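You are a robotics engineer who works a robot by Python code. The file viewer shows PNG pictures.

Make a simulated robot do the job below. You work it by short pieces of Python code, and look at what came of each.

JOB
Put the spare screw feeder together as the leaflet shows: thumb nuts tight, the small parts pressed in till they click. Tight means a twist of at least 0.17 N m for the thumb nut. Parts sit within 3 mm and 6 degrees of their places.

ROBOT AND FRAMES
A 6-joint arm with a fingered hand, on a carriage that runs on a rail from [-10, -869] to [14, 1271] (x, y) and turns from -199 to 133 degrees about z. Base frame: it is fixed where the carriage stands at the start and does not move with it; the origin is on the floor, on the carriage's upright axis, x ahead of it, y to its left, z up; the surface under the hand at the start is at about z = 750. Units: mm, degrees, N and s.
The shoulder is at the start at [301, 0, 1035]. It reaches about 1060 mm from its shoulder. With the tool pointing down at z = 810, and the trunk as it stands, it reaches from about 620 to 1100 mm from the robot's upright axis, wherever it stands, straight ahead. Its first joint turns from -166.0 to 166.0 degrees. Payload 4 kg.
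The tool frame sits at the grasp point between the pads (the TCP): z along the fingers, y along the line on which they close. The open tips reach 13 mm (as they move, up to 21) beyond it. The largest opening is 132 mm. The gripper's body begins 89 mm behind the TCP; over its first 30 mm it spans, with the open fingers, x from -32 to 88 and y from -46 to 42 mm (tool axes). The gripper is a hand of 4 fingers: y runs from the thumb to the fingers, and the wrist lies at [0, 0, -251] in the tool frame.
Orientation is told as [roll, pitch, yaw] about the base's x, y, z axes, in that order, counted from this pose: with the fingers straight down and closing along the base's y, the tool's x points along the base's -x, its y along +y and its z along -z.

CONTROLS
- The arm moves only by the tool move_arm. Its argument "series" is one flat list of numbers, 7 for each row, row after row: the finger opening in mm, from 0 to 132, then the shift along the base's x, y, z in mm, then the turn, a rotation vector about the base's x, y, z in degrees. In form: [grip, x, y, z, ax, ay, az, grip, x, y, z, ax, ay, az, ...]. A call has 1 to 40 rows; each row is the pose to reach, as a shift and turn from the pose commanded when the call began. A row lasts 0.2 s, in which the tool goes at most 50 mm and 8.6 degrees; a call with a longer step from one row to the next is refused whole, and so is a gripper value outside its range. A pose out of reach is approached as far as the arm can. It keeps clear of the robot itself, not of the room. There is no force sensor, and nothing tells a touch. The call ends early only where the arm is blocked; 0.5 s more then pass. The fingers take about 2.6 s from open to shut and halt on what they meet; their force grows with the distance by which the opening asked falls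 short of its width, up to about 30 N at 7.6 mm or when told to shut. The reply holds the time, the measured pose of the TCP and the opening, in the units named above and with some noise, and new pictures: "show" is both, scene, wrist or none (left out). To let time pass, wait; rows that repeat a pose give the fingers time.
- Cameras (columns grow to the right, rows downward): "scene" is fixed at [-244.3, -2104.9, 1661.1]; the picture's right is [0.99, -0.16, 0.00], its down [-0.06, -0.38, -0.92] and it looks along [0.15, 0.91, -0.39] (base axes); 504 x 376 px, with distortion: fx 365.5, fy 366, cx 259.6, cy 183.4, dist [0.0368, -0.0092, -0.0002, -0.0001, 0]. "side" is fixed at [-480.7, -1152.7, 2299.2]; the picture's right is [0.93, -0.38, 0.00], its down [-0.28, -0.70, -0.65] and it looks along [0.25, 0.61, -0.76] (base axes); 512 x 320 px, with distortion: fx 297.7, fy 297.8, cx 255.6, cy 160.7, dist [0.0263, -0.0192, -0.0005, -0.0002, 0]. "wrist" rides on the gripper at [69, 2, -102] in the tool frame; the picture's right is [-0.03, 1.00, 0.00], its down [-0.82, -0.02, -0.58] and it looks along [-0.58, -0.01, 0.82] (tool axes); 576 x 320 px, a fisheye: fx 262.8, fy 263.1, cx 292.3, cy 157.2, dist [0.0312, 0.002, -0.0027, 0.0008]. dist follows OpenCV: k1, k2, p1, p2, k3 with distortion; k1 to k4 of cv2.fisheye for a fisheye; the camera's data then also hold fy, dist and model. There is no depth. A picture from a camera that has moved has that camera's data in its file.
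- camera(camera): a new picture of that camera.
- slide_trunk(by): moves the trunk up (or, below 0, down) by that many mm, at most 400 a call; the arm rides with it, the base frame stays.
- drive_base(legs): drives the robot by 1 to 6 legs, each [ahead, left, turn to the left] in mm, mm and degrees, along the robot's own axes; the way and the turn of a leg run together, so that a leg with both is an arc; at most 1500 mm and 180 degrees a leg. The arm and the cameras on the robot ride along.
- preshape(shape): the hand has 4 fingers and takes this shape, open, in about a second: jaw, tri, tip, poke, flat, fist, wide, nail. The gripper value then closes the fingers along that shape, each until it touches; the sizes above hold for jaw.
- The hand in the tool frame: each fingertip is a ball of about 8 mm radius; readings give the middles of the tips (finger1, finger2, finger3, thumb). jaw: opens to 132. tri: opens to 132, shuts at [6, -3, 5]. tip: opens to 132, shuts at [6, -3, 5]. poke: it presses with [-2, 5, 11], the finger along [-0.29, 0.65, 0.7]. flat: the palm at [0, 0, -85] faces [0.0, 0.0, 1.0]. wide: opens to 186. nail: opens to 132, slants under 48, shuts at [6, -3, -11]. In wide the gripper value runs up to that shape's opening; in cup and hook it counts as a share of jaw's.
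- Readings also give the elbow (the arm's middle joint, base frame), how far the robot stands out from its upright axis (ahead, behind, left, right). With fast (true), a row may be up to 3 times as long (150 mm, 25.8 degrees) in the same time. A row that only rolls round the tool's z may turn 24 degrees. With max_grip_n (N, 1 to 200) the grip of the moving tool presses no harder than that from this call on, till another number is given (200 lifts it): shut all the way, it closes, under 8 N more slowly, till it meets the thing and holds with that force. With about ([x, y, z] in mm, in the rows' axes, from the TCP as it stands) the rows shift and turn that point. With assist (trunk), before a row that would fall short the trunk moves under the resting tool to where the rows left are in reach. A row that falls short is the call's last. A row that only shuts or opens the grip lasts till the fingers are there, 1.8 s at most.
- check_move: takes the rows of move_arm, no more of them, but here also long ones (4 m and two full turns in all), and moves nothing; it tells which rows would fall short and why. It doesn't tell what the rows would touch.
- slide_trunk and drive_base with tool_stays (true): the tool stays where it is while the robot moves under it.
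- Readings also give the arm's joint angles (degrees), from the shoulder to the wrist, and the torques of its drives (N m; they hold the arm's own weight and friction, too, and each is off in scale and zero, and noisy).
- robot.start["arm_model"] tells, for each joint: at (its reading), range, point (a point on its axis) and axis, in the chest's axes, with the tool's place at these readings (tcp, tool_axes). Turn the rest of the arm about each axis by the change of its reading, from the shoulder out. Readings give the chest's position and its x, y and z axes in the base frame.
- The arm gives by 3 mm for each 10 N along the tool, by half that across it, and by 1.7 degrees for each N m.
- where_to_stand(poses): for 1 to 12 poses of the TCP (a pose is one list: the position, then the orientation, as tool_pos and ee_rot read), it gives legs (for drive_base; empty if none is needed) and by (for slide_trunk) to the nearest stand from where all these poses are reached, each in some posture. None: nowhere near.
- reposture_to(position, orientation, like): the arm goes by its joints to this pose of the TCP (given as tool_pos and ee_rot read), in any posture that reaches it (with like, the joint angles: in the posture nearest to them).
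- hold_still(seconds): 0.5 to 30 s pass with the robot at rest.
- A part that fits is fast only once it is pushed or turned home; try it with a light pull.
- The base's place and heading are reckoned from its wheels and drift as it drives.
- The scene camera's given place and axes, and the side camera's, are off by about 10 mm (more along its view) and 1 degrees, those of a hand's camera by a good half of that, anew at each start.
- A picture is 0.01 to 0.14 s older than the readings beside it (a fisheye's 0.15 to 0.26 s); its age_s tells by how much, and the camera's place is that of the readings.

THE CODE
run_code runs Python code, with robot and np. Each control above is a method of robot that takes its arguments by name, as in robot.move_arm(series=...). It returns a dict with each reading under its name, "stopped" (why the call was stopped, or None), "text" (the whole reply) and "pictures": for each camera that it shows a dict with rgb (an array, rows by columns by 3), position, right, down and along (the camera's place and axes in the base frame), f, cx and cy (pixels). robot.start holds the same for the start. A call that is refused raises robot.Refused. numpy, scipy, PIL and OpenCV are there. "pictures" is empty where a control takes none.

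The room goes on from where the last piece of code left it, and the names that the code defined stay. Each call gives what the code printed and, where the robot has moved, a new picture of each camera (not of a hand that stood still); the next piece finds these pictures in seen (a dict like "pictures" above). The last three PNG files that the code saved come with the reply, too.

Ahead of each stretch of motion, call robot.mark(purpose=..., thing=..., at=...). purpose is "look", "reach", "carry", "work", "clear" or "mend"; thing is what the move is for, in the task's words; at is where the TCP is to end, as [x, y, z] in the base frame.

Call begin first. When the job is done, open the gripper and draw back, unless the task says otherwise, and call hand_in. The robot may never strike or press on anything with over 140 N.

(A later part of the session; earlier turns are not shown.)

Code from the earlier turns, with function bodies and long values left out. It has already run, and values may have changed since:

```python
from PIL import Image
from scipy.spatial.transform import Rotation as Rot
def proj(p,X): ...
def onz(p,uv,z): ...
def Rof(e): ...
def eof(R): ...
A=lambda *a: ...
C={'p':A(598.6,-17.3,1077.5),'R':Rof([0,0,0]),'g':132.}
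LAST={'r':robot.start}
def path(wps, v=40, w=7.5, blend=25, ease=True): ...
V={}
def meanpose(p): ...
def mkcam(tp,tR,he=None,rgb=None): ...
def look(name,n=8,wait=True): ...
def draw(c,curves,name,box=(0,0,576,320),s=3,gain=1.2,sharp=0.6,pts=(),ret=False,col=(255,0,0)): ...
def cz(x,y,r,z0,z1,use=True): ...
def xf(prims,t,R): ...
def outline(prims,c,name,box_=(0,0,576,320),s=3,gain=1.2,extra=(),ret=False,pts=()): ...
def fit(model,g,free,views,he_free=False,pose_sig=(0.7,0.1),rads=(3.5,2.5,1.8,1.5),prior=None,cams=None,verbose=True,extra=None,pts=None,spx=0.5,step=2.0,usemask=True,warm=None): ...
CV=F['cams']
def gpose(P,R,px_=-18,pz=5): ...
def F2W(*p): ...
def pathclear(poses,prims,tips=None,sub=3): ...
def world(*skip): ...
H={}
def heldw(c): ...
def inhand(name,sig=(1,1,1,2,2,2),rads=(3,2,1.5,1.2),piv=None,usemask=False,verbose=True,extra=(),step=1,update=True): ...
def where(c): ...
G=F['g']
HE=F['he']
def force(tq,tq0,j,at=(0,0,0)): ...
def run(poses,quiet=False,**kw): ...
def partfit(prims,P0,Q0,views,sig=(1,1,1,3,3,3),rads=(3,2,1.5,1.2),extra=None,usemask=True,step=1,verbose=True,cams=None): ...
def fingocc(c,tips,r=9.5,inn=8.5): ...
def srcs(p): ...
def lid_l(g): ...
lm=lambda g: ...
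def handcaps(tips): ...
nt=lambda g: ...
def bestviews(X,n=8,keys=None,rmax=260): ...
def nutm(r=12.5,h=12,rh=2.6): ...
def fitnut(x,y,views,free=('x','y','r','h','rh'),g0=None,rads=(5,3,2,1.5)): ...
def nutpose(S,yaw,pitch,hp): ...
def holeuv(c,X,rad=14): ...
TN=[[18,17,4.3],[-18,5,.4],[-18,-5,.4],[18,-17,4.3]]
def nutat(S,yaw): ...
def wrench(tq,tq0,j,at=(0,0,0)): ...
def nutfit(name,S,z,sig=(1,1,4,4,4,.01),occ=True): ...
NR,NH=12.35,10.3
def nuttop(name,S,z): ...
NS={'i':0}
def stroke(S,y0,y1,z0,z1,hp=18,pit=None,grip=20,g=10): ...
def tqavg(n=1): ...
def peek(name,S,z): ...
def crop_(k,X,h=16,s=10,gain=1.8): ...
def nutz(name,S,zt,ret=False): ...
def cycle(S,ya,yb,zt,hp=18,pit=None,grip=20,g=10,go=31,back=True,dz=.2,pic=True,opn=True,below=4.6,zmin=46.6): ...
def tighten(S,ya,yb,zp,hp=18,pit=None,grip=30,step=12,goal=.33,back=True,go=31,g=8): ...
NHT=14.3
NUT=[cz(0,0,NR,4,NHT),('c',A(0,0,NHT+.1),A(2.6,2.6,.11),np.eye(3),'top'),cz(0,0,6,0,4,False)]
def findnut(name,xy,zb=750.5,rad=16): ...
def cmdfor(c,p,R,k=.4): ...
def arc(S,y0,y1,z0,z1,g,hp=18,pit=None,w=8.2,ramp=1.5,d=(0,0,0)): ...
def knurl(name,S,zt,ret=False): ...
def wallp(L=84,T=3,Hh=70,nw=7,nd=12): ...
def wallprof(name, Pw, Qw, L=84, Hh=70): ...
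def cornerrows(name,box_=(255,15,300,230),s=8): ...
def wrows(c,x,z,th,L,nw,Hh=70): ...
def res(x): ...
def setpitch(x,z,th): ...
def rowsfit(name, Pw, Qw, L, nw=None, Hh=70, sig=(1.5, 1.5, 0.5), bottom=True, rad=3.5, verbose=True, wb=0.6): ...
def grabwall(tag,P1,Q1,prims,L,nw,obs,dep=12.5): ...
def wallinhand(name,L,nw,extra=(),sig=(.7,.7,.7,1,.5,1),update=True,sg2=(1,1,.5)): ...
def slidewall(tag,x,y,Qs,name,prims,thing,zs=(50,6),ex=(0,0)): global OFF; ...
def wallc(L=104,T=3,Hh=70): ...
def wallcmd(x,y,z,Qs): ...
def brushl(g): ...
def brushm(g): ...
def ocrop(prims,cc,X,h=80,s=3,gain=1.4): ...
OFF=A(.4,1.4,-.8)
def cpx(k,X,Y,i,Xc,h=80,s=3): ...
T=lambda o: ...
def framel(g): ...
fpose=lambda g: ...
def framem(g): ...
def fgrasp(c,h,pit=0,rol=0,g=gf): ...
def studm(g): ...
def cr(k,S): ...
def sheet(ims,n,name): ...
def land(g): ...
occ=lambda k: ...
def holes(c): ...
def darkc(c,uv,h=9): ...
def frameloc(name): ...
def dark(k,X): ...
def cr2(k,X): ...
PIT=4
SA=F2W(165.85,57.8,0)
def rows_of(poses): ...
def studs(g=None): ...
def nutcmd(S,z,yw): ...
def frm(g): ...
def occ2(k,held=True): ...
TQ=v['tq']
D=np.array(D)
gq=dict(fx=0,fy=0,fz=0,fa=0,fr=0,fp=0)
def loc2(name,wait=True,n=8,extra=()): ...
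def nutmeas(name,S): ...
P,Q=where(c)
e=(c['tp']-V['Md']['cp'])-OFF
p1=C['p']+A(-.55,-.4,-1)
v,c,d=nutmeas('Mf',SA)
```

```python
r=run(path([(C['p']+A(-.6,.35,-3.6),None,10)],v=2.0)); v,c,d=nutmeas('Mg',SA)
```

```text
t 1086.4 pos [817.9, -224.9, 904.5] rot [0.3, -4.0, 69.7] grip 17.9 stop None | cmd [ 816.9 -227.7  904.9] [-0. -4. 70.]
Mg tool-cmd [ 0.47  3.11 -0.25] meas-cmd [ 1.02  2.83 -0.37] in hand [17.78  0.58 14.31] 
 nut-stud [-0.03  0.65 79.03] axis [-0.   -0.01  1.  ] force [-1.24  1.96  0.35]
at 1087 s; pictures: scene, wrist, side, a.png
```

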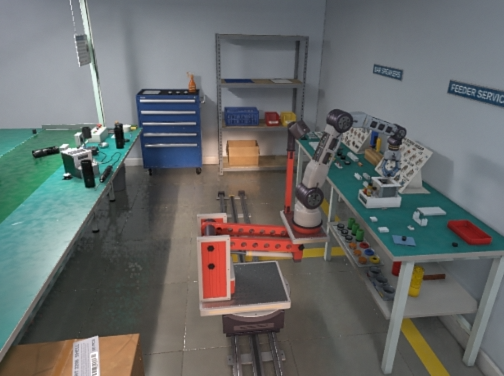

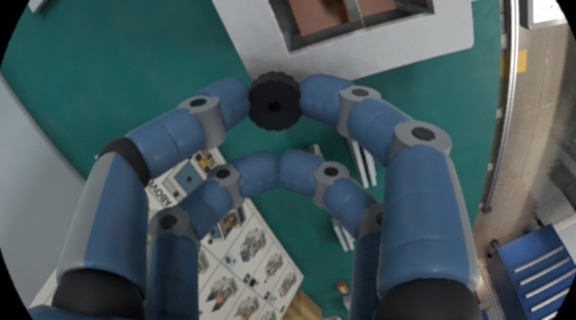

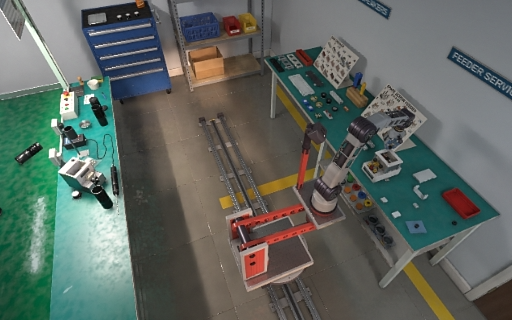

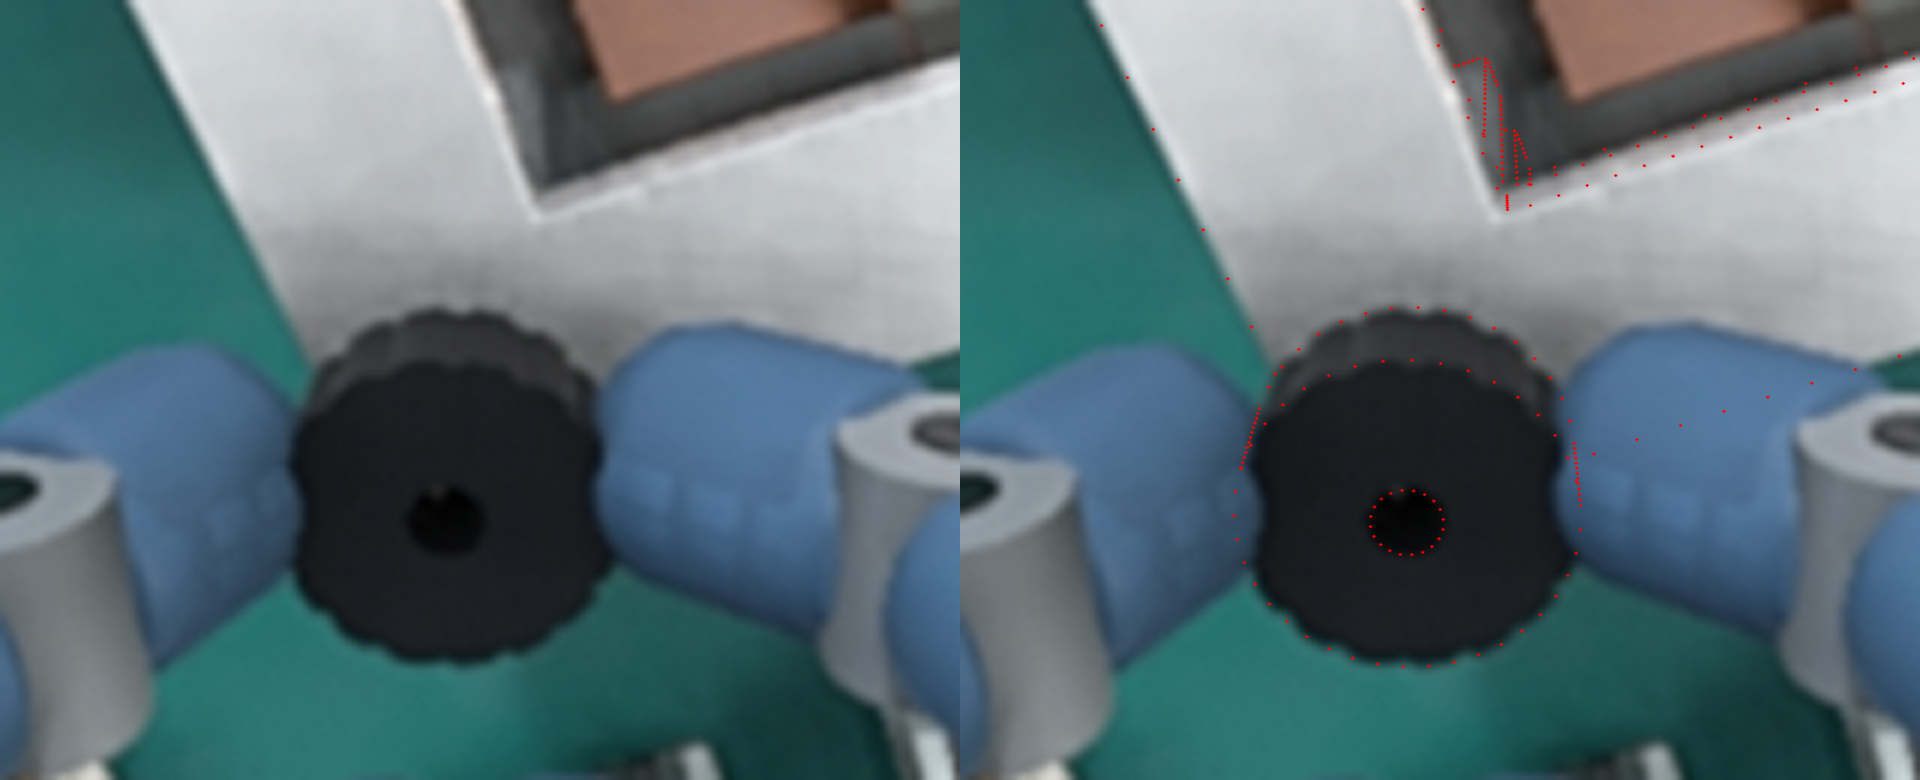

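```python
r=run(path([(C['p']+A(-.2,.3,-1.7),None,10)],v=1.5)); v,c,d=nutmeas('Mh',SA)
```

```text
t 1087.8 pos [815.8, -225.4, 903.7] rot [0.1, -3.8, 69.8] grip 17.9 stop None | cmd [ 816.7 -227.4  903.2] [-0. -4. 70.]
Mh tool-cmd [0.39 2.85 1.11] meas-cmd [-0.88  2.03  0.63] in hand [17.56  0.48 14.28] 
 nut-stud [-0.12  0.81 78.77] axis [-0.01 -0.01  1.  ] force [-0.27  1.1   3.32]
at 1088 s; pictures: scene, wrist, side, a.png
```

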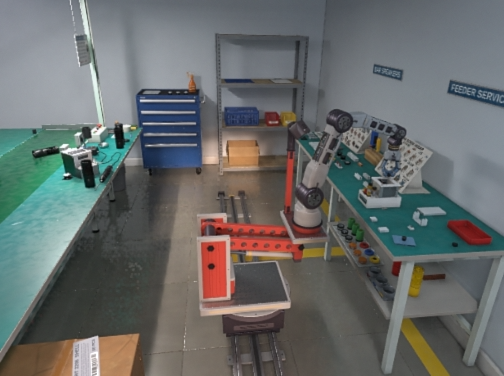

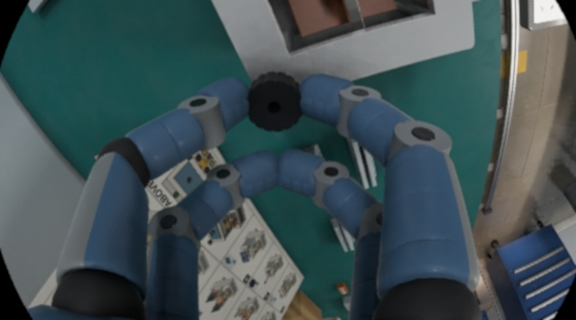

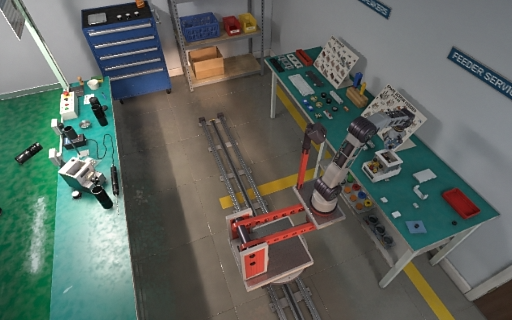

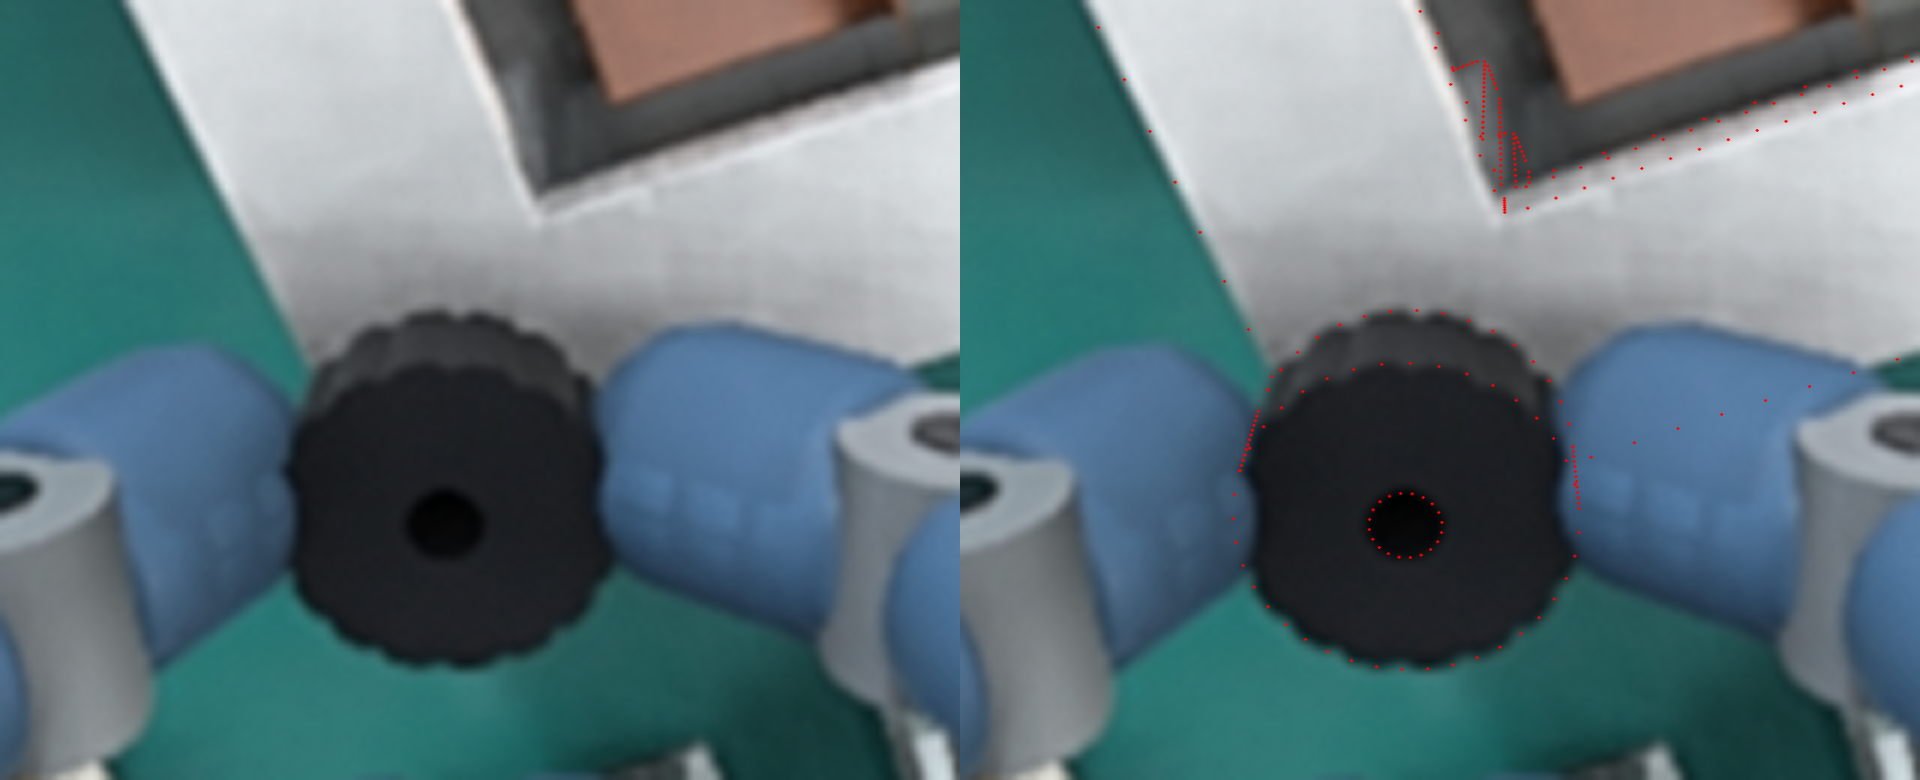

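```python
pin=C['p']+C['R']@A(18,0,4.5); print('pinch cmd - S',pin-SA)
OY={70:(SA-pin)[:2]+A(.1,-.4),0:A(.6,1.5),-90:A(.2,1.5),-240:A(.2,2.2)}; print(OY)
def offy(y):
    ks=sorted(OY); return A(*[np.interp(y,ks,[OY[k][i] for k in ks]) for i in(0,1)],OFF[2])
def arc2(S,y0,y1,z0,z1,g,w=8.5,ramp=1.5):
    tot=abs(y1-y0)/w; n=int(np.ceil(tot+ramp)); tt=np.linspace(0,n,n*20+1); vel=np.minimum(1,np.minimum(tt,n-tt)/ramp)
    s=np.concatenate([[0],np.cumsum((vel[1:]+vel[:-1])/2)]); s=(s/s[-1])[20::20]; out=[]
    for t in s:
        y=y0+(y1-y0)*t; R=Rof([0,-PIT,y]); out.append((gpose(S+A(0,0,z0+(z1-z0)*t),R,18,4.5)-offy(y),R,g))
    return out
zp=(pin-SA)[2]+OFF[2]; print('zp',zp)
ps=arc2(SA,70,-240,zp,zp-.3,10); print(len(ps),ps[0][0]-C['p'],pathclear([(p+OFF,R,g) for p,R,g in ps],world(),TN))
print(robot.check_move(series=rows_of(ps))['text'][:100])
robot.mark(purpose='work',thing='thumb nut',at=list(ps[-1][0]))
r=run(ps,max_grip_n=20,check=False); r1=r; print(r['joint angles'],r['joint torques'],r['fingertips'])
v,c=loc2('Mi'); print('tool-cmd',c['tp']-v['cp']); inhand('Mi',sig=(1,1,.5,2,2,.01),piv=H['t']+H['R']@A(0,0,9.2),extra=fingocc(c,v['tips']),verbose=False); print(H['t'],where(c)[0]-SA)
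outline(frm(gq)+heldw(c),c,'a.png',s=3)
```

```text
pinch cmd - S [-0.37 -3.24 87.34]
{70: array([0.47, 2.84]), 0: array([0.6, 1.5]), -90: array([0.2, 1.5]), -240: array([0.2, 2.2])}
zp 86.53782424393462
38 [ 0.71  0.14 -0.  ] (np.float64(2.6), 'row', 35, 'of', 38, 'prim', array([ 808., -299.,  883.]), 'hand', array([18., 17.,  4.]))
every row is in reach
fingertips at the last pose, as now bent (base frame): [[797.0, -250.0, 896.0]
t 1096.1 pos [802.0, -226.0, 902.9] rot [0.1, -4.0, 119.9] grip 19.3 stop None | cmd [ 802.  -227.7  902.9] [  0.  -4. 120.]
[-10.0, 13.6, 0.0, 95.4, 4.0, 72.5, 159.1] [-1.4, -16.16, 0.14, -4.85, 0.35, 0.18, 0.06] [[18.3, 16.4, 4.9], [-18.1, 4.8, 0.4], [-18.1, -5.0, 0.0], [19.9, -17.2, 4.3]]
tool-cmd [ 0.17  2.57 -0.58]
[18.02  0.3  14.34] [-0.65  0.81 76.62]
at 1097 s; pictures: scene, wrist, side, a.png
```

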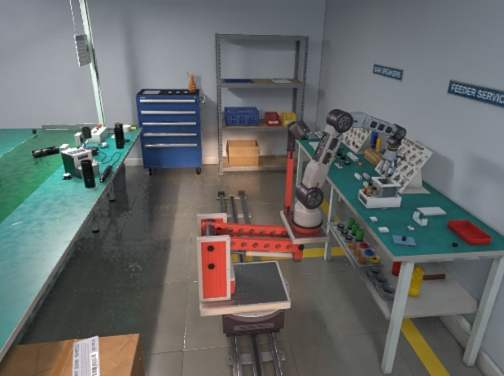

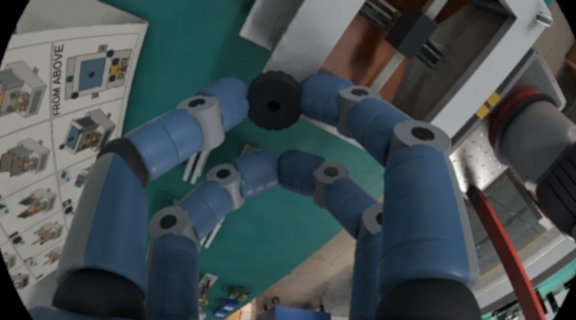

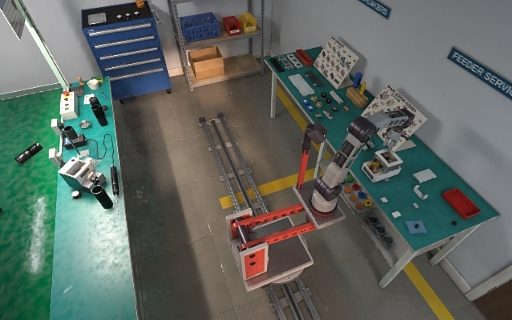

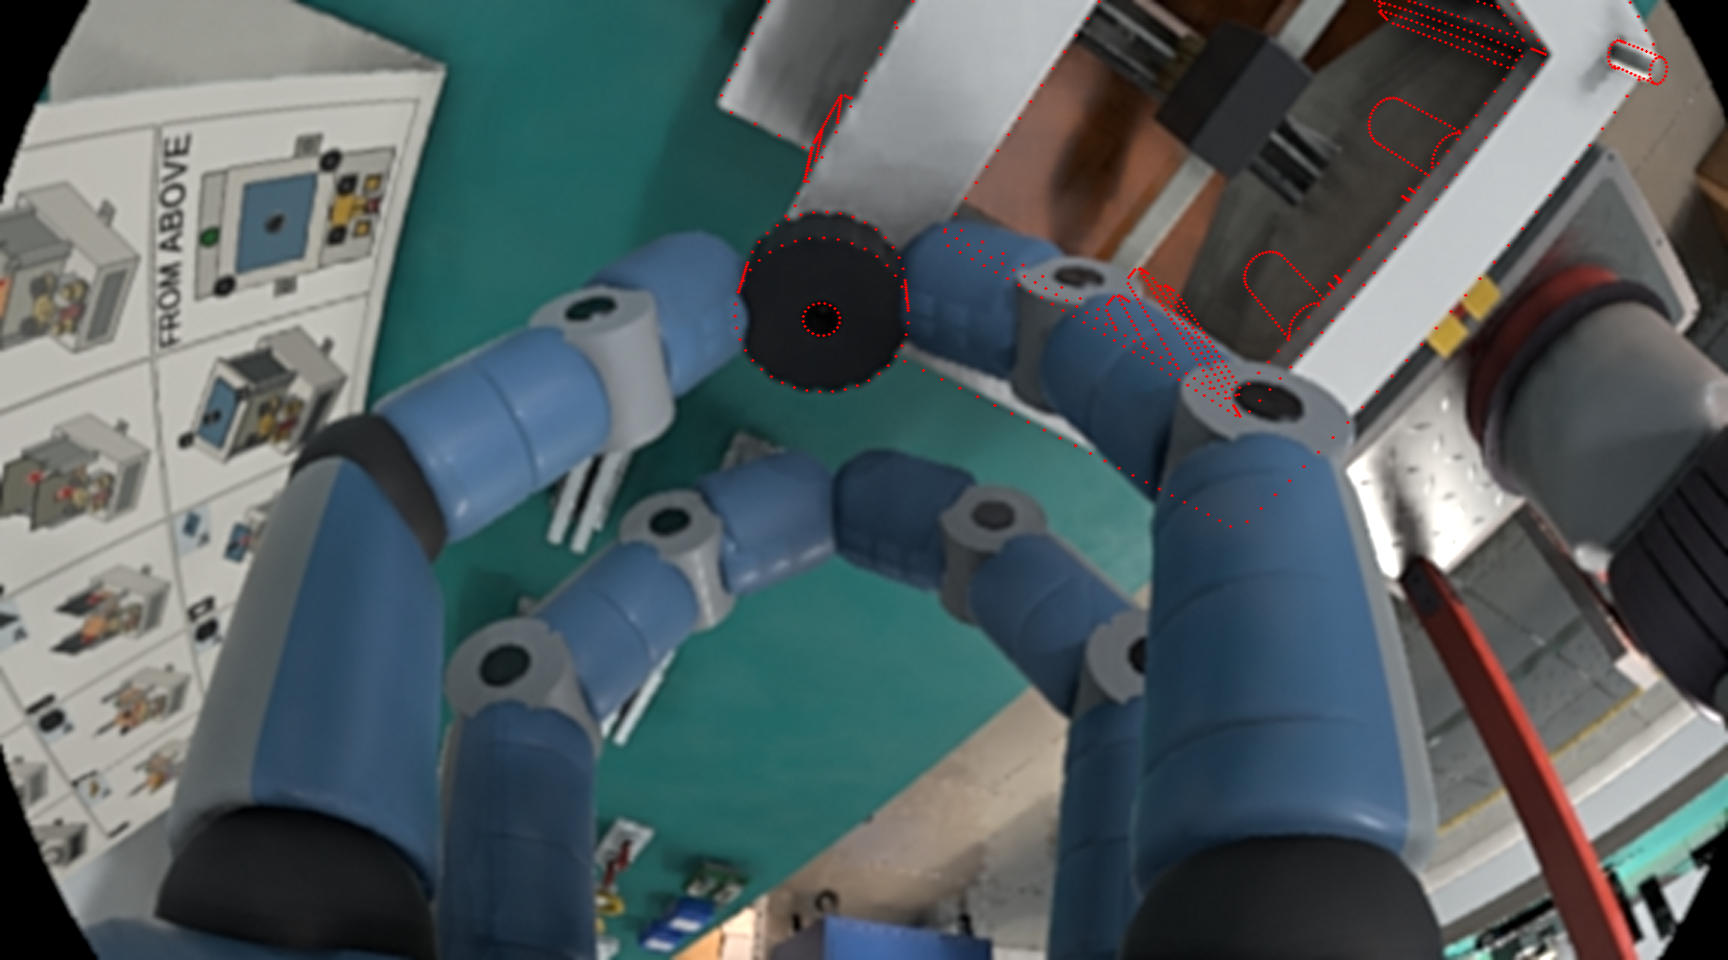

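```python
tq1=V['Mi']['tq']; H.clear()
r=run([(C['p'].copy(),C['R'].copy(),34)],check=False)
print(wrench(tq1,r['joint torques'],r['joint angles'],SA+A(0,0,86)-C['p']),r['joint torques'])
def nutobs(name,S,zt,wait=False,show=True):
    v,c=loc2(name,wait=wait,extra=[cz(S[0],S[1],NR+1,G['z']+75,G['z']+zt+1,False)])
    P,Q=partfit(NUT,S+A(0,0,zt-NHT),np.eye(3),[name],sig=(.25,.25,2,.1,.1,.01),usemask=False,extra=fingocc(c,v['tips']),rads=(3,2,1.5),verbose=False)
    print(name,'tool-cmd',c['tp']-v['cp'],'meas-cmd',v['tp']-v['cp'],'nut',(P-S).round(2),'nut in tool',((P+A(0,0,9.3)-c['tp'])@c['tR']).round(2))
    if show:
        b=(200,20,360,150); Image.fromarray(np.hstack([draw(c,[],'',b,6,1.5,ret=True),outline(frm(gq)+xf(NUT,P,Q),c,'',b,6,1.5,ret=True)])).save('a.png')
    return (P-S)[2]+NHT
zt=nutobs('Mj',SA,91.5)
```

```text
t 1098.2 pos [802.2, -224.8, 901.9] rot [0.1, -4.1, 119.9] grip 32.7 stop None | cmd [ 802.  -227.7  902.9] [  0.  -4. 120.]
[ 0.85 -2.48  1.26  0.01 -0.   -0.01] [0.33, -16.6, 0.17, -5.67, 0.0, 0.1, 0.0]
Mj tool-cmd [ 0.26  3.83 -0.98] meas-cmd [ 0.21  2.89 -0.97] nut [-0.03  0.26 78.62] nut in tool [19.01  0.74  2.52]
at 1098 s; pictures: scene, wrist, side, a.png
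```

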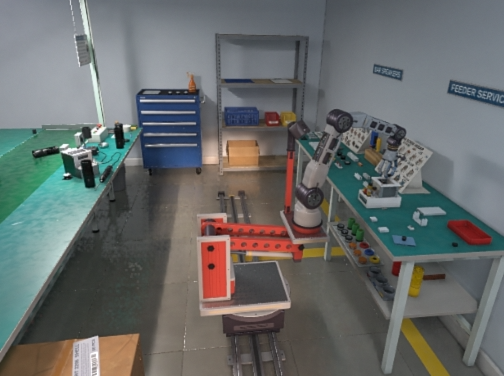

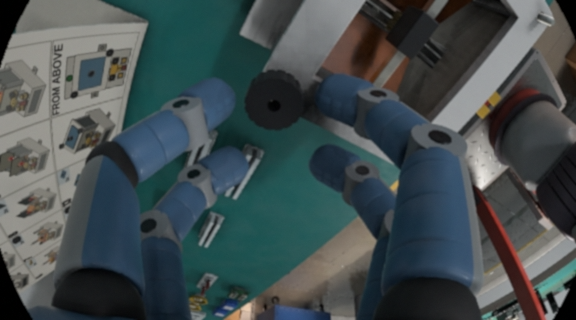

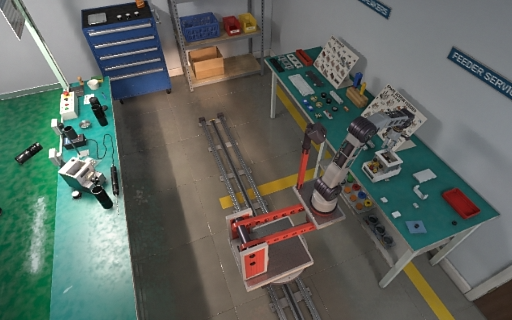

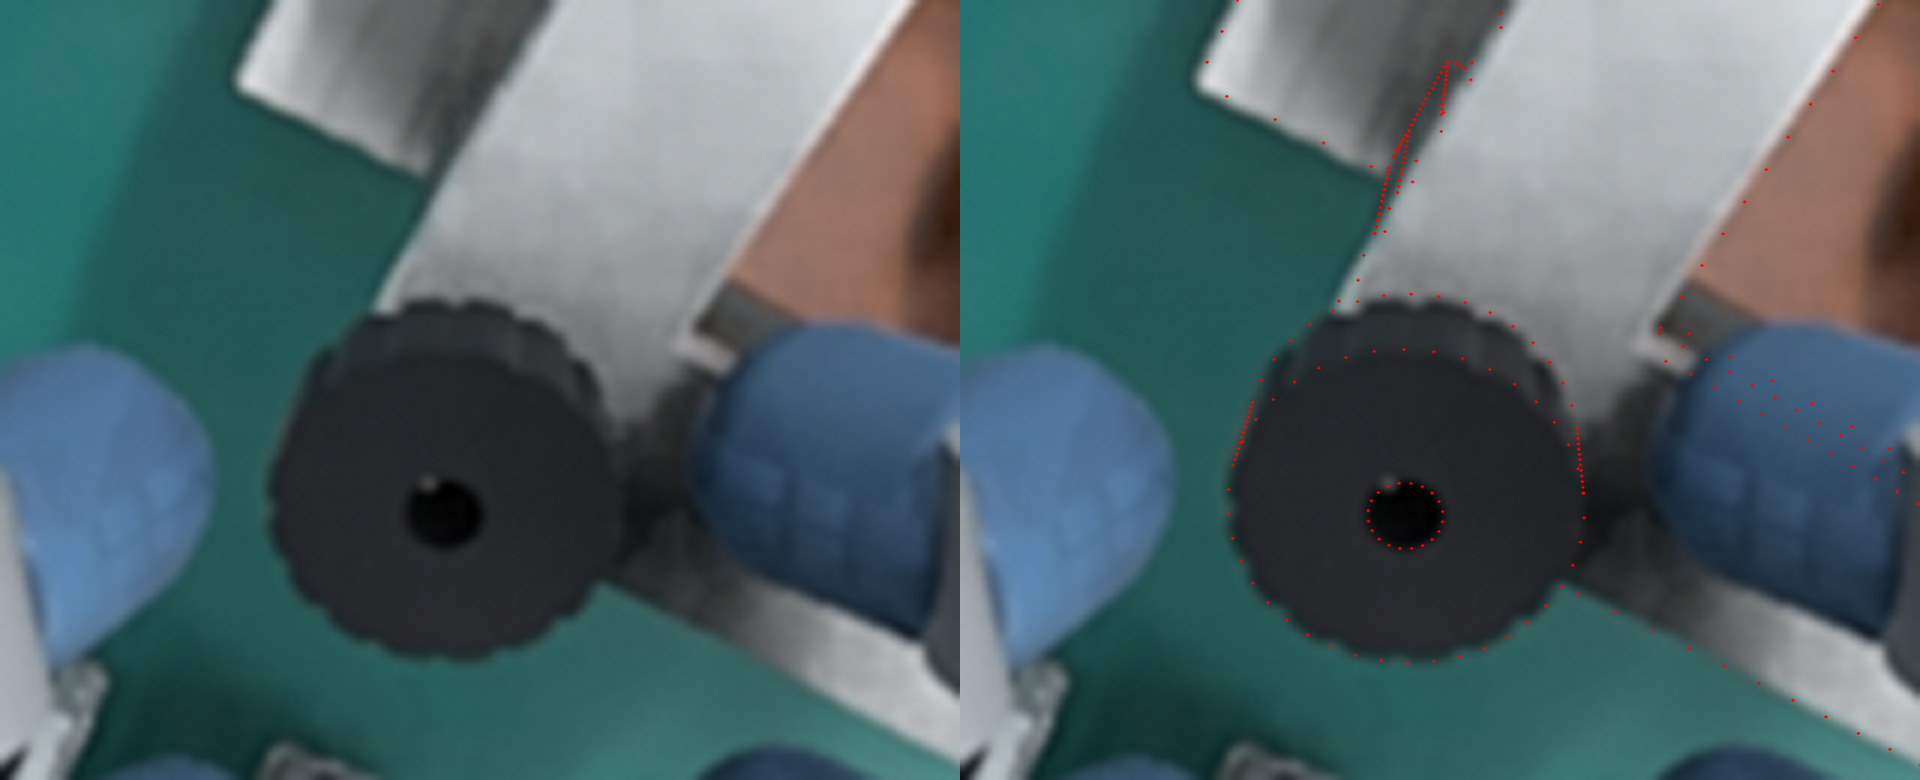

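```python
OY[-240]=A(.3,3.3); OY[-180]=A(.2,2.3)
ST={'y':-240,'zp':zp-.3}
def stroke(S,zt,ya=70,yb=-240,grip=20,opn=True,name=None):
    zp=max(zt-4.8,85.7); dz=min(.8*(ya-yb)/360,zp-85.5)
    run(arc2(S,ST['y'],ya,ST['zp'],zp,34),quiet=True,check=False); tq0=LAST['r']['joint torques']
    r=run([(C['p'].copy(),C['R'].copy(),10)]+arc2(S,ya,yb,zp,zp-dz,10),quiet=True,check=False,max_grip_n=grip); ST.update(y=yb,zp=zp-dz,tq0=tq0); r1=r
    if not opn: print('j7',r['joint torques'][6],tq0[6]); return
    r=run([(C['p'].copy(),C['R'].copy(),34)],quiet=True,check=False)
    w_=wrench(r1['joint torques'],r['joint torques'],r['joint angles'],S+A(0,0,zp)-C['p']); print('t',r['t'],'F',w_[:3].round(1),'Mz %.2f'%w_[5],'j7',r1['joint torques'][6],r['joint torques'][6],r1['fingertips'])
    NS['i']+=1; return nutobs('K%d'%NS['i'],S,zt-dz),w_
for i in range(2):
    zt,w_=stroke(SA,zt)
    if abs(w_[5])>.12: break
```

```text
t 1116.7 F [ 1.2  4.6 -0.1] Mz -0.00 j7 0.04 0.0 [[17.7, 16.9, 5.7], [-18.3, 6.7, 0.7], [-17.6, -5.1, 0.5], [18.9, -16.7, 5.5]]
K36 tool-cmd [ 0.39  1.69 -1.22] meas-cmd [0.01 0.39 0.04] nut [-0.15  0.06 77.27] nut in tool [16.48 -0.64  5.02]
t 1135.2 F [0.5 3.7 0.3] Mz 0.06 j7 0.09 0.0 [[18.3, 16.7, 5.0], [-17.7, 4.9, 1.3], [-18.2, -5.2, 0.8], [19.4, -17.5, 4.6]]
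K37 tool-cmd [ 0.48  2.9  -1.47] meas-cmd [ 0.51  3.89 -0.51] nut [-0.2   0.1  76.67] nut in tool [17.36  0.05  3.92]
at 1135 s; pictures: scene, wrist, side, a.png
```

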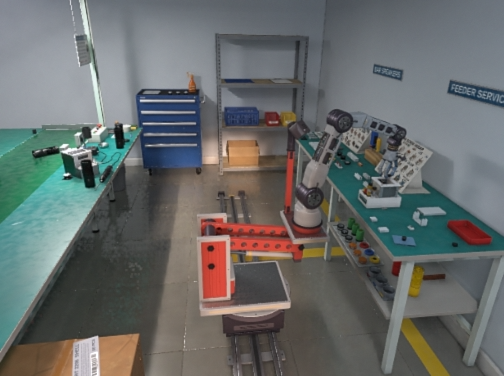

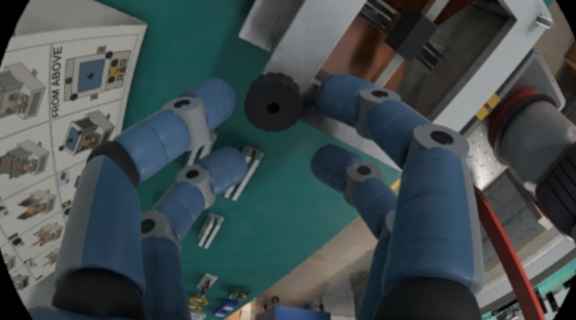

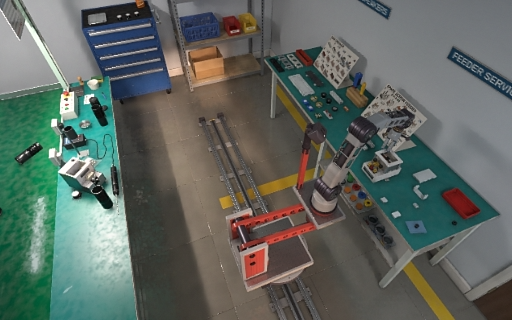

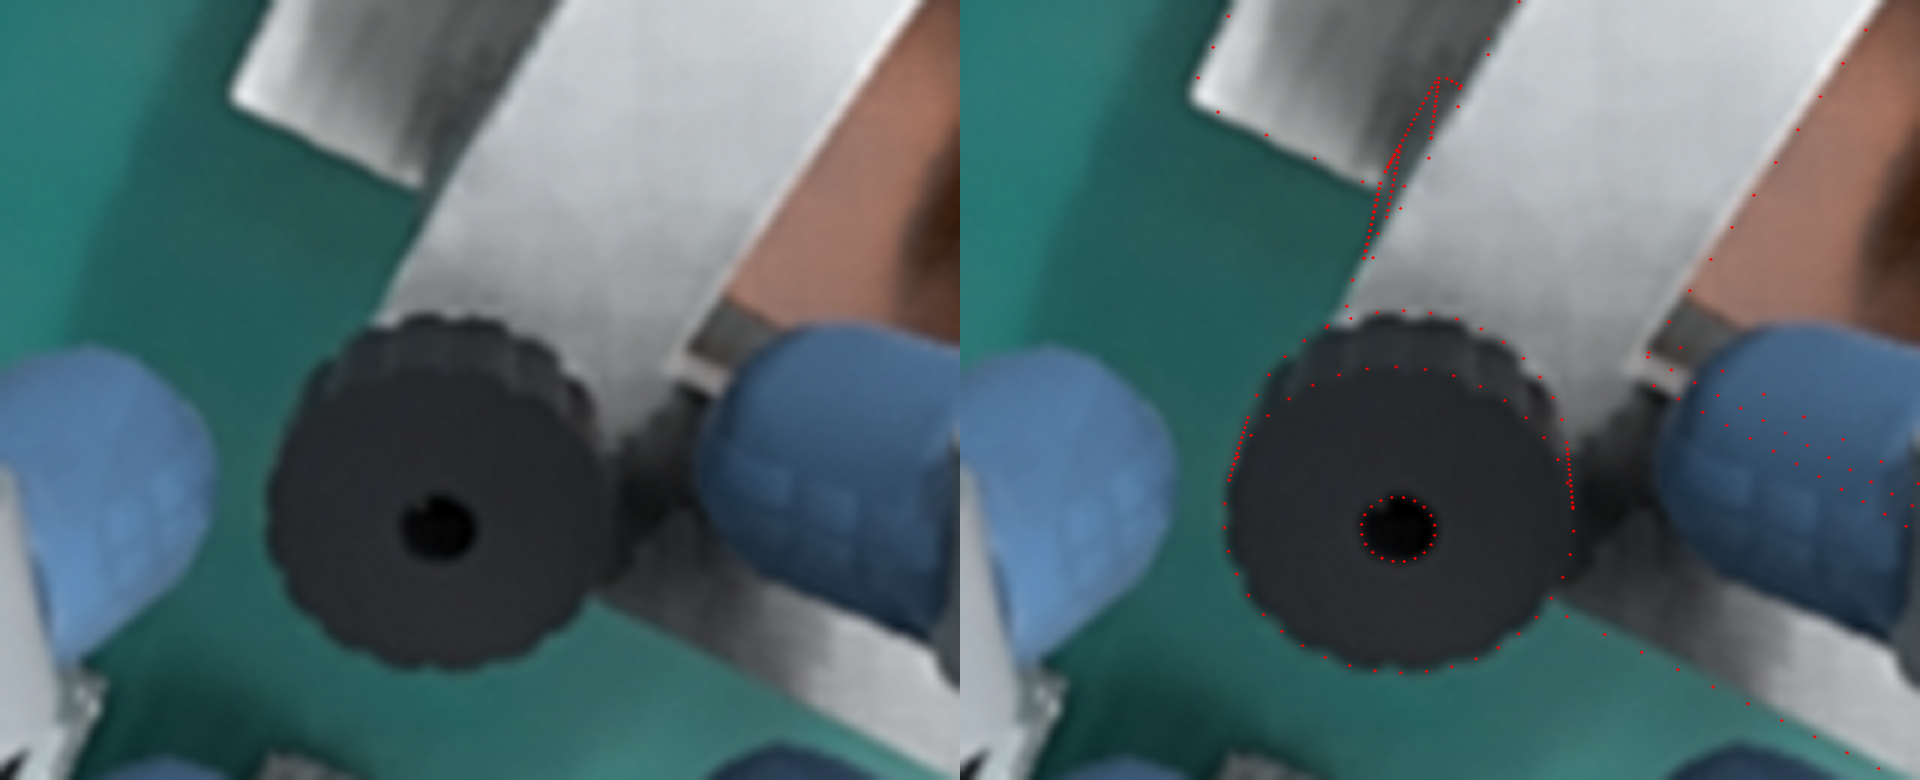

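```python
OY[-240]=A(.3,2.5)
def staged(S,zt,ya=70,yb=-240,step=62,grip=20,thr=.15,back=True):
    zp=max(zt-4.8,85.9)
    if back:
        r=run(arc2(S,ST['y'],ya,ST['zp'],zp,34),quiet=True,check=False); ST.update(tq0=r['joint torques'],y=ya,zp=zp)
        ST['l0']=Rot.from_matrix(Rof(r['ee_rot'])@C['R'].T).as_rotvec(degrees=True)[2]; pre=[(C['p'].copy(),C['R'].copy(),8)]
    else: pre=[]
    while ST['y']>yb+1:
        y1=max(yb,ST['y']-step); r=run(pre+arc2(S,ST['y'],y1,ST['zp'],ST['zp'],8,ramp=1.2),quiet=True,check=False,max_grip_n=grip); pre=[]; ST['y']=y1
        j=r['joint torques'][6]-ST['tq0'][6]; lag=Rot.from_matrix(Rof(r['ee_rot'])@C['R'].T).as_rotvec(degrees=True)[2]-ST['l0']
        print(y1,'j7 %.2f lag %.2f'%(j,lag),[t[:2] for t in r['fingertips'][::3]])
        if j>thr: return True
    return False
print(staged(SA,zt))
```

```text
8 j7 0.30 lag 0.72 [[18.1, 17.0], [17.5, -16.4]]
True
at 1147 s; pictures: scene, wrist, side
```

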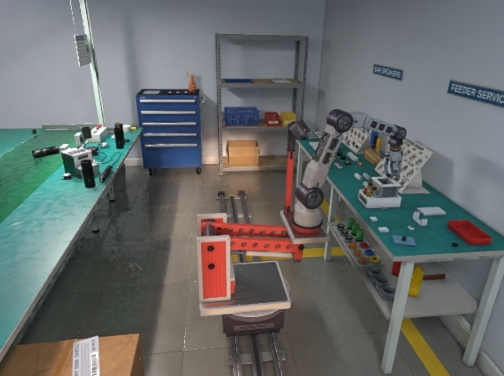

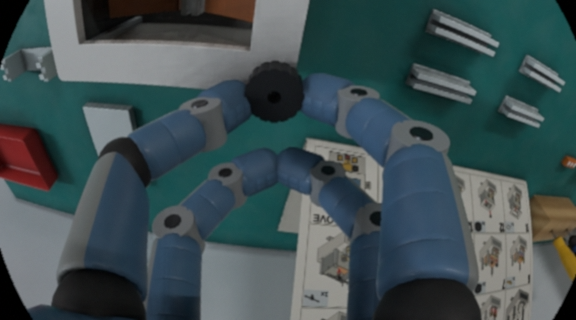

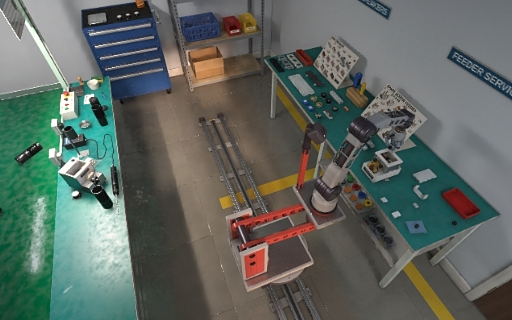

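```python
v=look('Mk'); tq1=v['tq']; l1=Rot.from_matrix(v['tR']@C['R'].T).as_rotvec(degrees=True)[2]; CV['Mk']=mkcam(*meanpose(v),HE,v['rgb'])
r=run([(C['p'].copy(),C['R'].copy(),34)],check=False)
w_=wrench(tq1,r['joint torques'],r['joint angles'],SA+A(0,0,86)-C['p']); print(w_,tq1,r['joint torques'],l1,Rot.from_matrix(Rof(r['ee_rot'])@C['R'].T).as_rotvec(degrees=True)[2])
zt=nutobs('Ml',SA,90.5)
Image.fromarray(np.hstack([draw(CV[k],[],'',(220,40,330,140),8,2.2,ret=True) for k in('Mk','Ml')])).save('b.png')
```

```text
t 1149.8 pos [827.9, -238.8, 902.4] rot [0.4, -4.2, 7.9] grip 34.2 stop None | cmd [ 827.9 -240.   902.8] [-0. -4.  8.]
[15.3   1.45 -4.17  0.04 -0.02  0.09] [-0.85, -17.59, 0.26, -2.45, 0.28, 3.96, 0.07] [0.37, -16.16, 0.21, -5.4, 0.1, -0.09, -0.02] 0.32998767458909345 -0.07140050212781028
Ml tool-cmd [ 0.93  1.53 -0.75] meas-cmd [ 0.    1.17 -0.4 ] nut [ 0.21  0.43 76.86] nut in tool [18.06  0.48  4.54]
at 1150 s; pictures: scene, wrist, side, a.png, b.png
```

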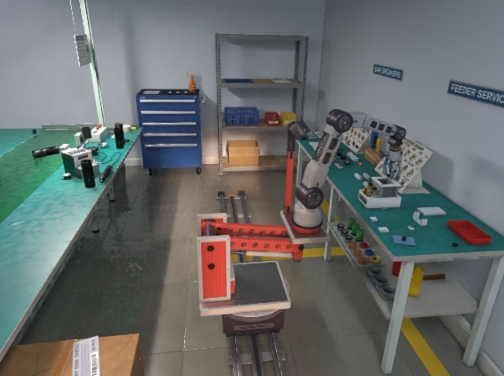

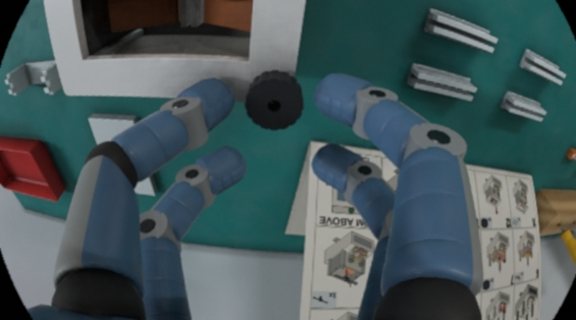

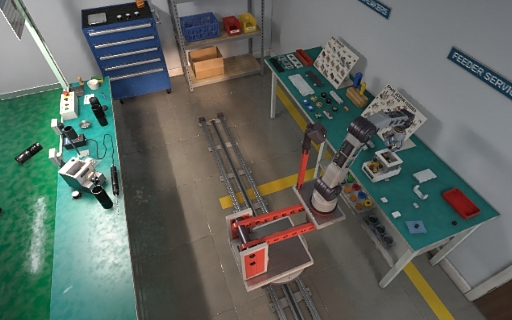

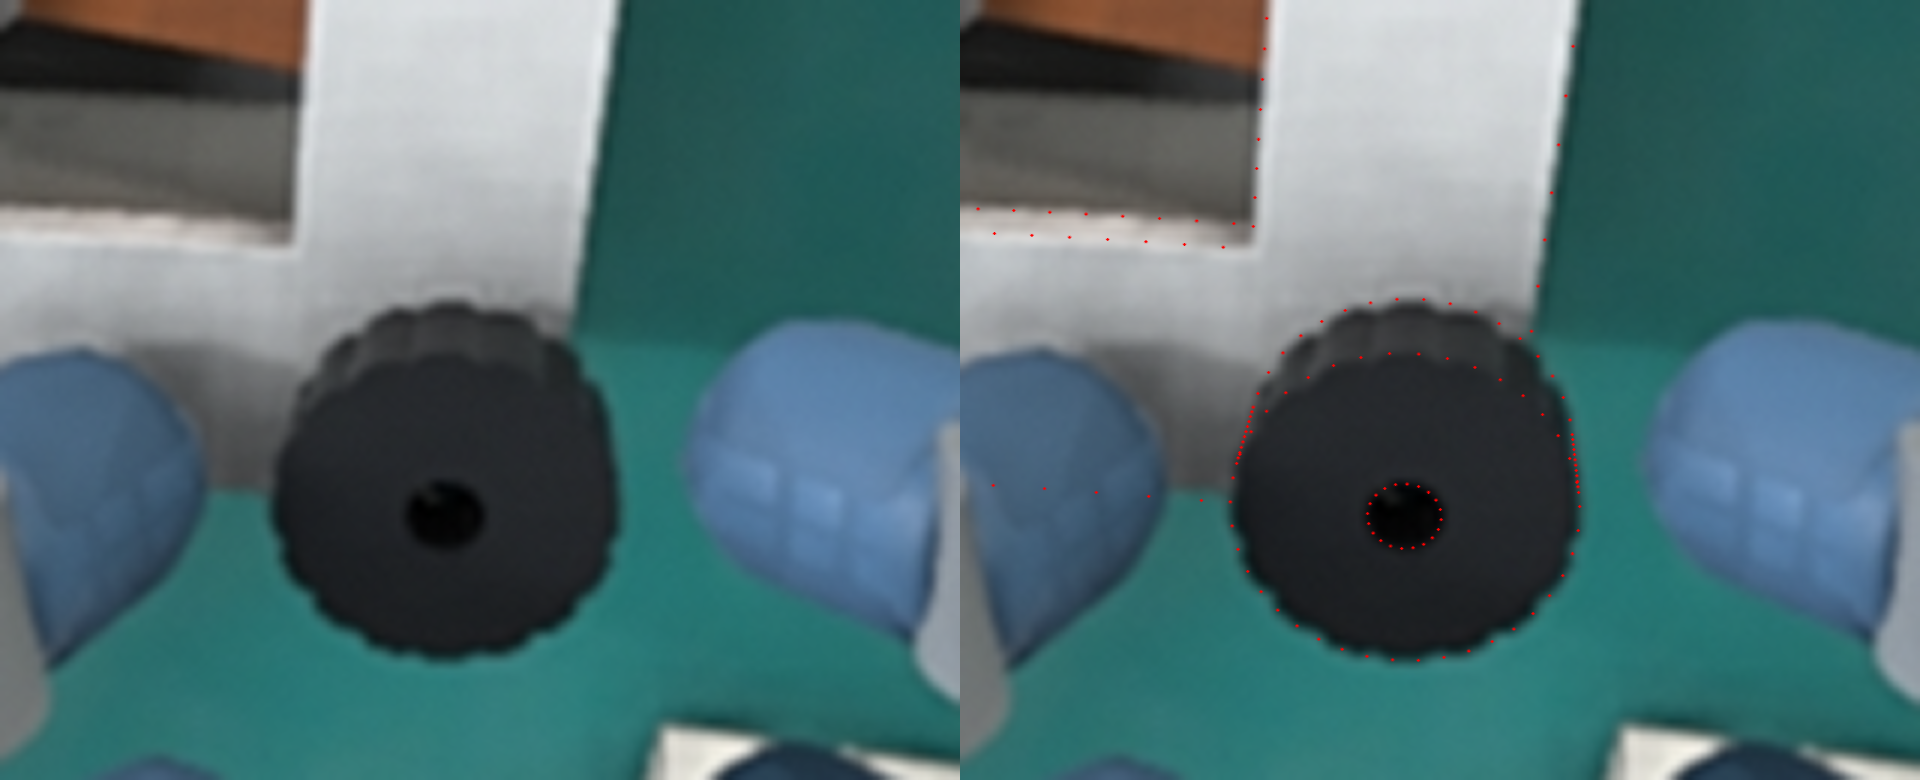

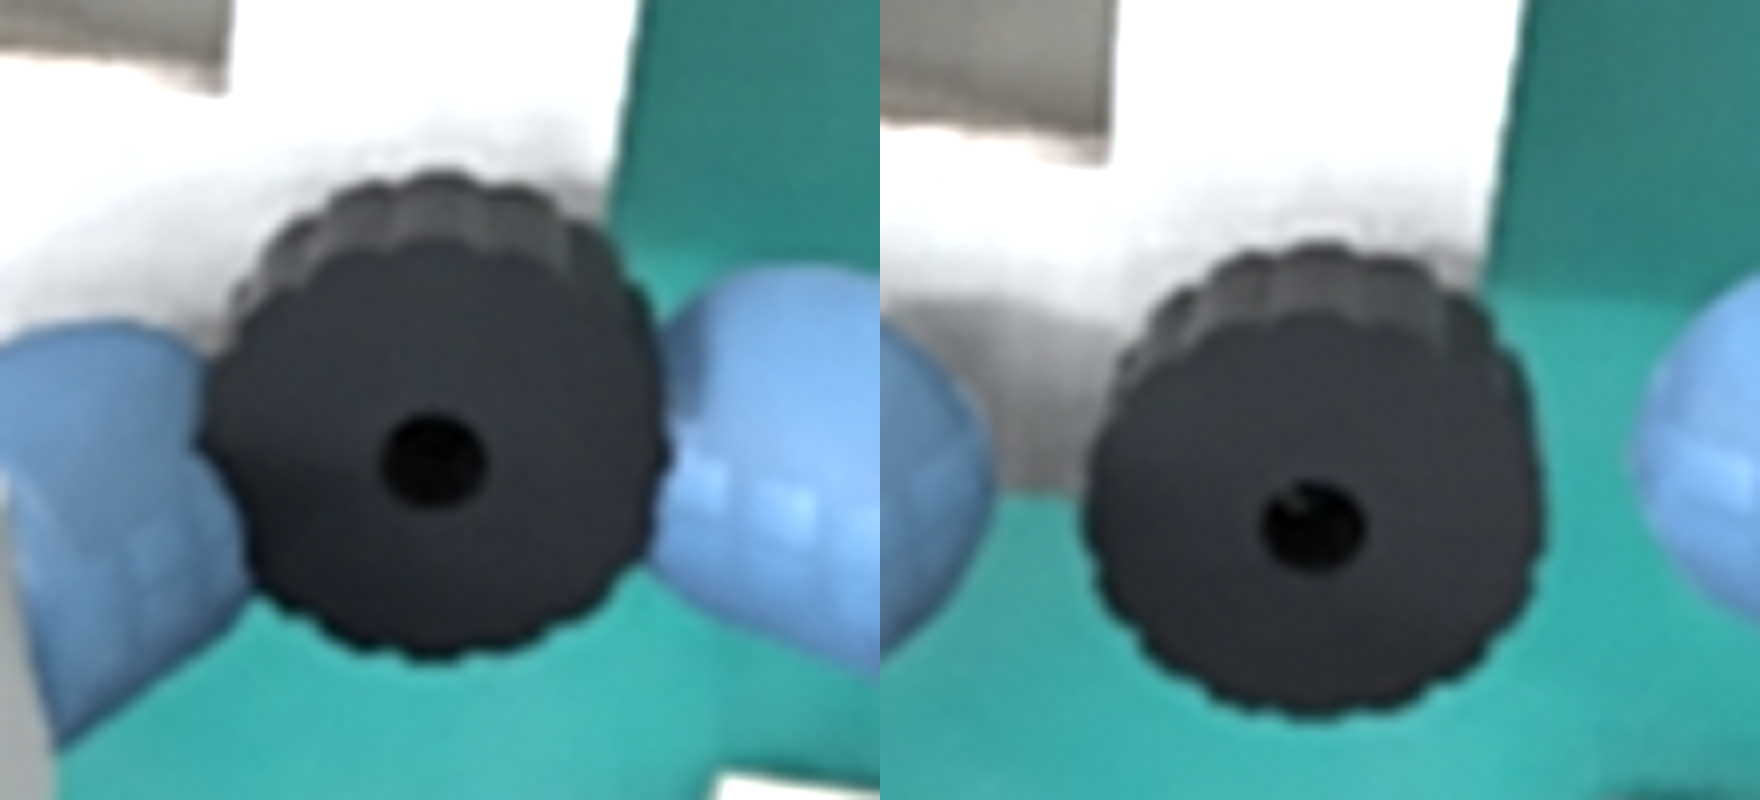

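```python
def knurl(name,S,zt):
    c=CV[name]; g=np.asarray(c['rgb'],np.float32).mean(2); from scipy.ndimage import map_coordinates
    X0=onz(c,holeuv(c,S+A(0,0,zt),10),G['z']+zt); yw=eof(c['tR'])[2]
    th=np.radians(yw+np.arange(-50,50.1,1.)); rr=np.linspace(10.6,13.6,31)
    X=X0+np.stack([np.outer(np.cos(th),rr),np.outer(np.sin(th),rr),np.zeros((len(th),len(rr)))],-1); uv=proj(c,X.reshape(-1,3))
    I=map_coordinates(g,[uv[:,1],uv[:,0]],order=1).reshape(len(th),len(rr)); I=(I-I[:,:1])/np.maximum(I[:,-1:]-I[:,:1],5); rad=13.6-3*np.clip(I,0,1).mean(1)
    rad-=np.polyval(np.polyfit(th-th.mean(),rad,3),th-th.mean()); out=[]
    for n in range(12,25): z=(rad*np.exp(1j*n*th)).mean(); out.append((round(abs(z),3),n,round(np.degrees(np.angle(z))/n,1)))
    return sorted(out)[::-1][:2]
for k in('Mj','K36','K37','Ml'): print(k,knurl(k,SA,90.9))
def twist(S,step=12,grip=30,close=True,goal=.27,n=3):
    if close:
        r=LAST['r']; ST['tq0']=r['joint torques']; ST['l0']=Rot.from_matrix(Rof(r['ee_rot'])@C['R'].T).as_rotvec(degrees=True)[2]
    pre=[(C['p'].copy(),C['R'].copy(),8)] if close else []
    for i in range(n):
        y1=ST['y']-step; r=run(pre+arc2(S,ST['y'],y1,ST['zp'],ST['zp'],8,ramp=1),quiet=True,check=False,max_grip_n=grip); pre=[]; ST['y']=y1
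        j=r['joint torques'][6]-ST['tq0'][6]; lag=Rot.from_matrix(Rof(r['ee_rot'])@C['R'].T).as_rotvec(degrees=True)[2]-ST['l0']
        w_=wrench(r['joint torques'],ST['tq0'],r['joint angles'],S+A(0,0,ST['zp'])-C['p'])
        print(y1,'j7 %.2f lag %.2f'%(j,lag),'F',w_[:3].round(1),'Mz %.2f'%w_[5],[t[:2] for t in r['fingertips'][::3]])
        if w_[5]>goal: break
twist(SA,n=2)
```

```text
Mj [(np.float64(0.099), 16, np.float64(-10.2)), (np.float64(0.089), 17, np.float64(-2.5))]
K36 [(np.float64(0.108), 16, np.float64(-0.8)), (np.float64(0.1), 15, np.float64(-8.9))]
K37 [(np.float64(0.109), 16, np.float64(10.8)), (np.float64(0.098), 17, np.float64(-3.8))]
Ml [(np.float64(0.098), 16, np.float64(4.1)), (np.float64(0.087), 17, np.float64(4.4))]
-4 j7 0.09 lag 0.19 F [-0.5 -3.1 -2.2] Mz 0.02 [[17.5, 17.8], [17.9, -16.5]]
-16 j7 0.06 lag -0.11 F [-2.4 -2.4 -2.2] Mz -0.01 [[17.5, 17.8], [17.9, -16.5]]
at 1152 s; pictures: scene, wrist, side
```

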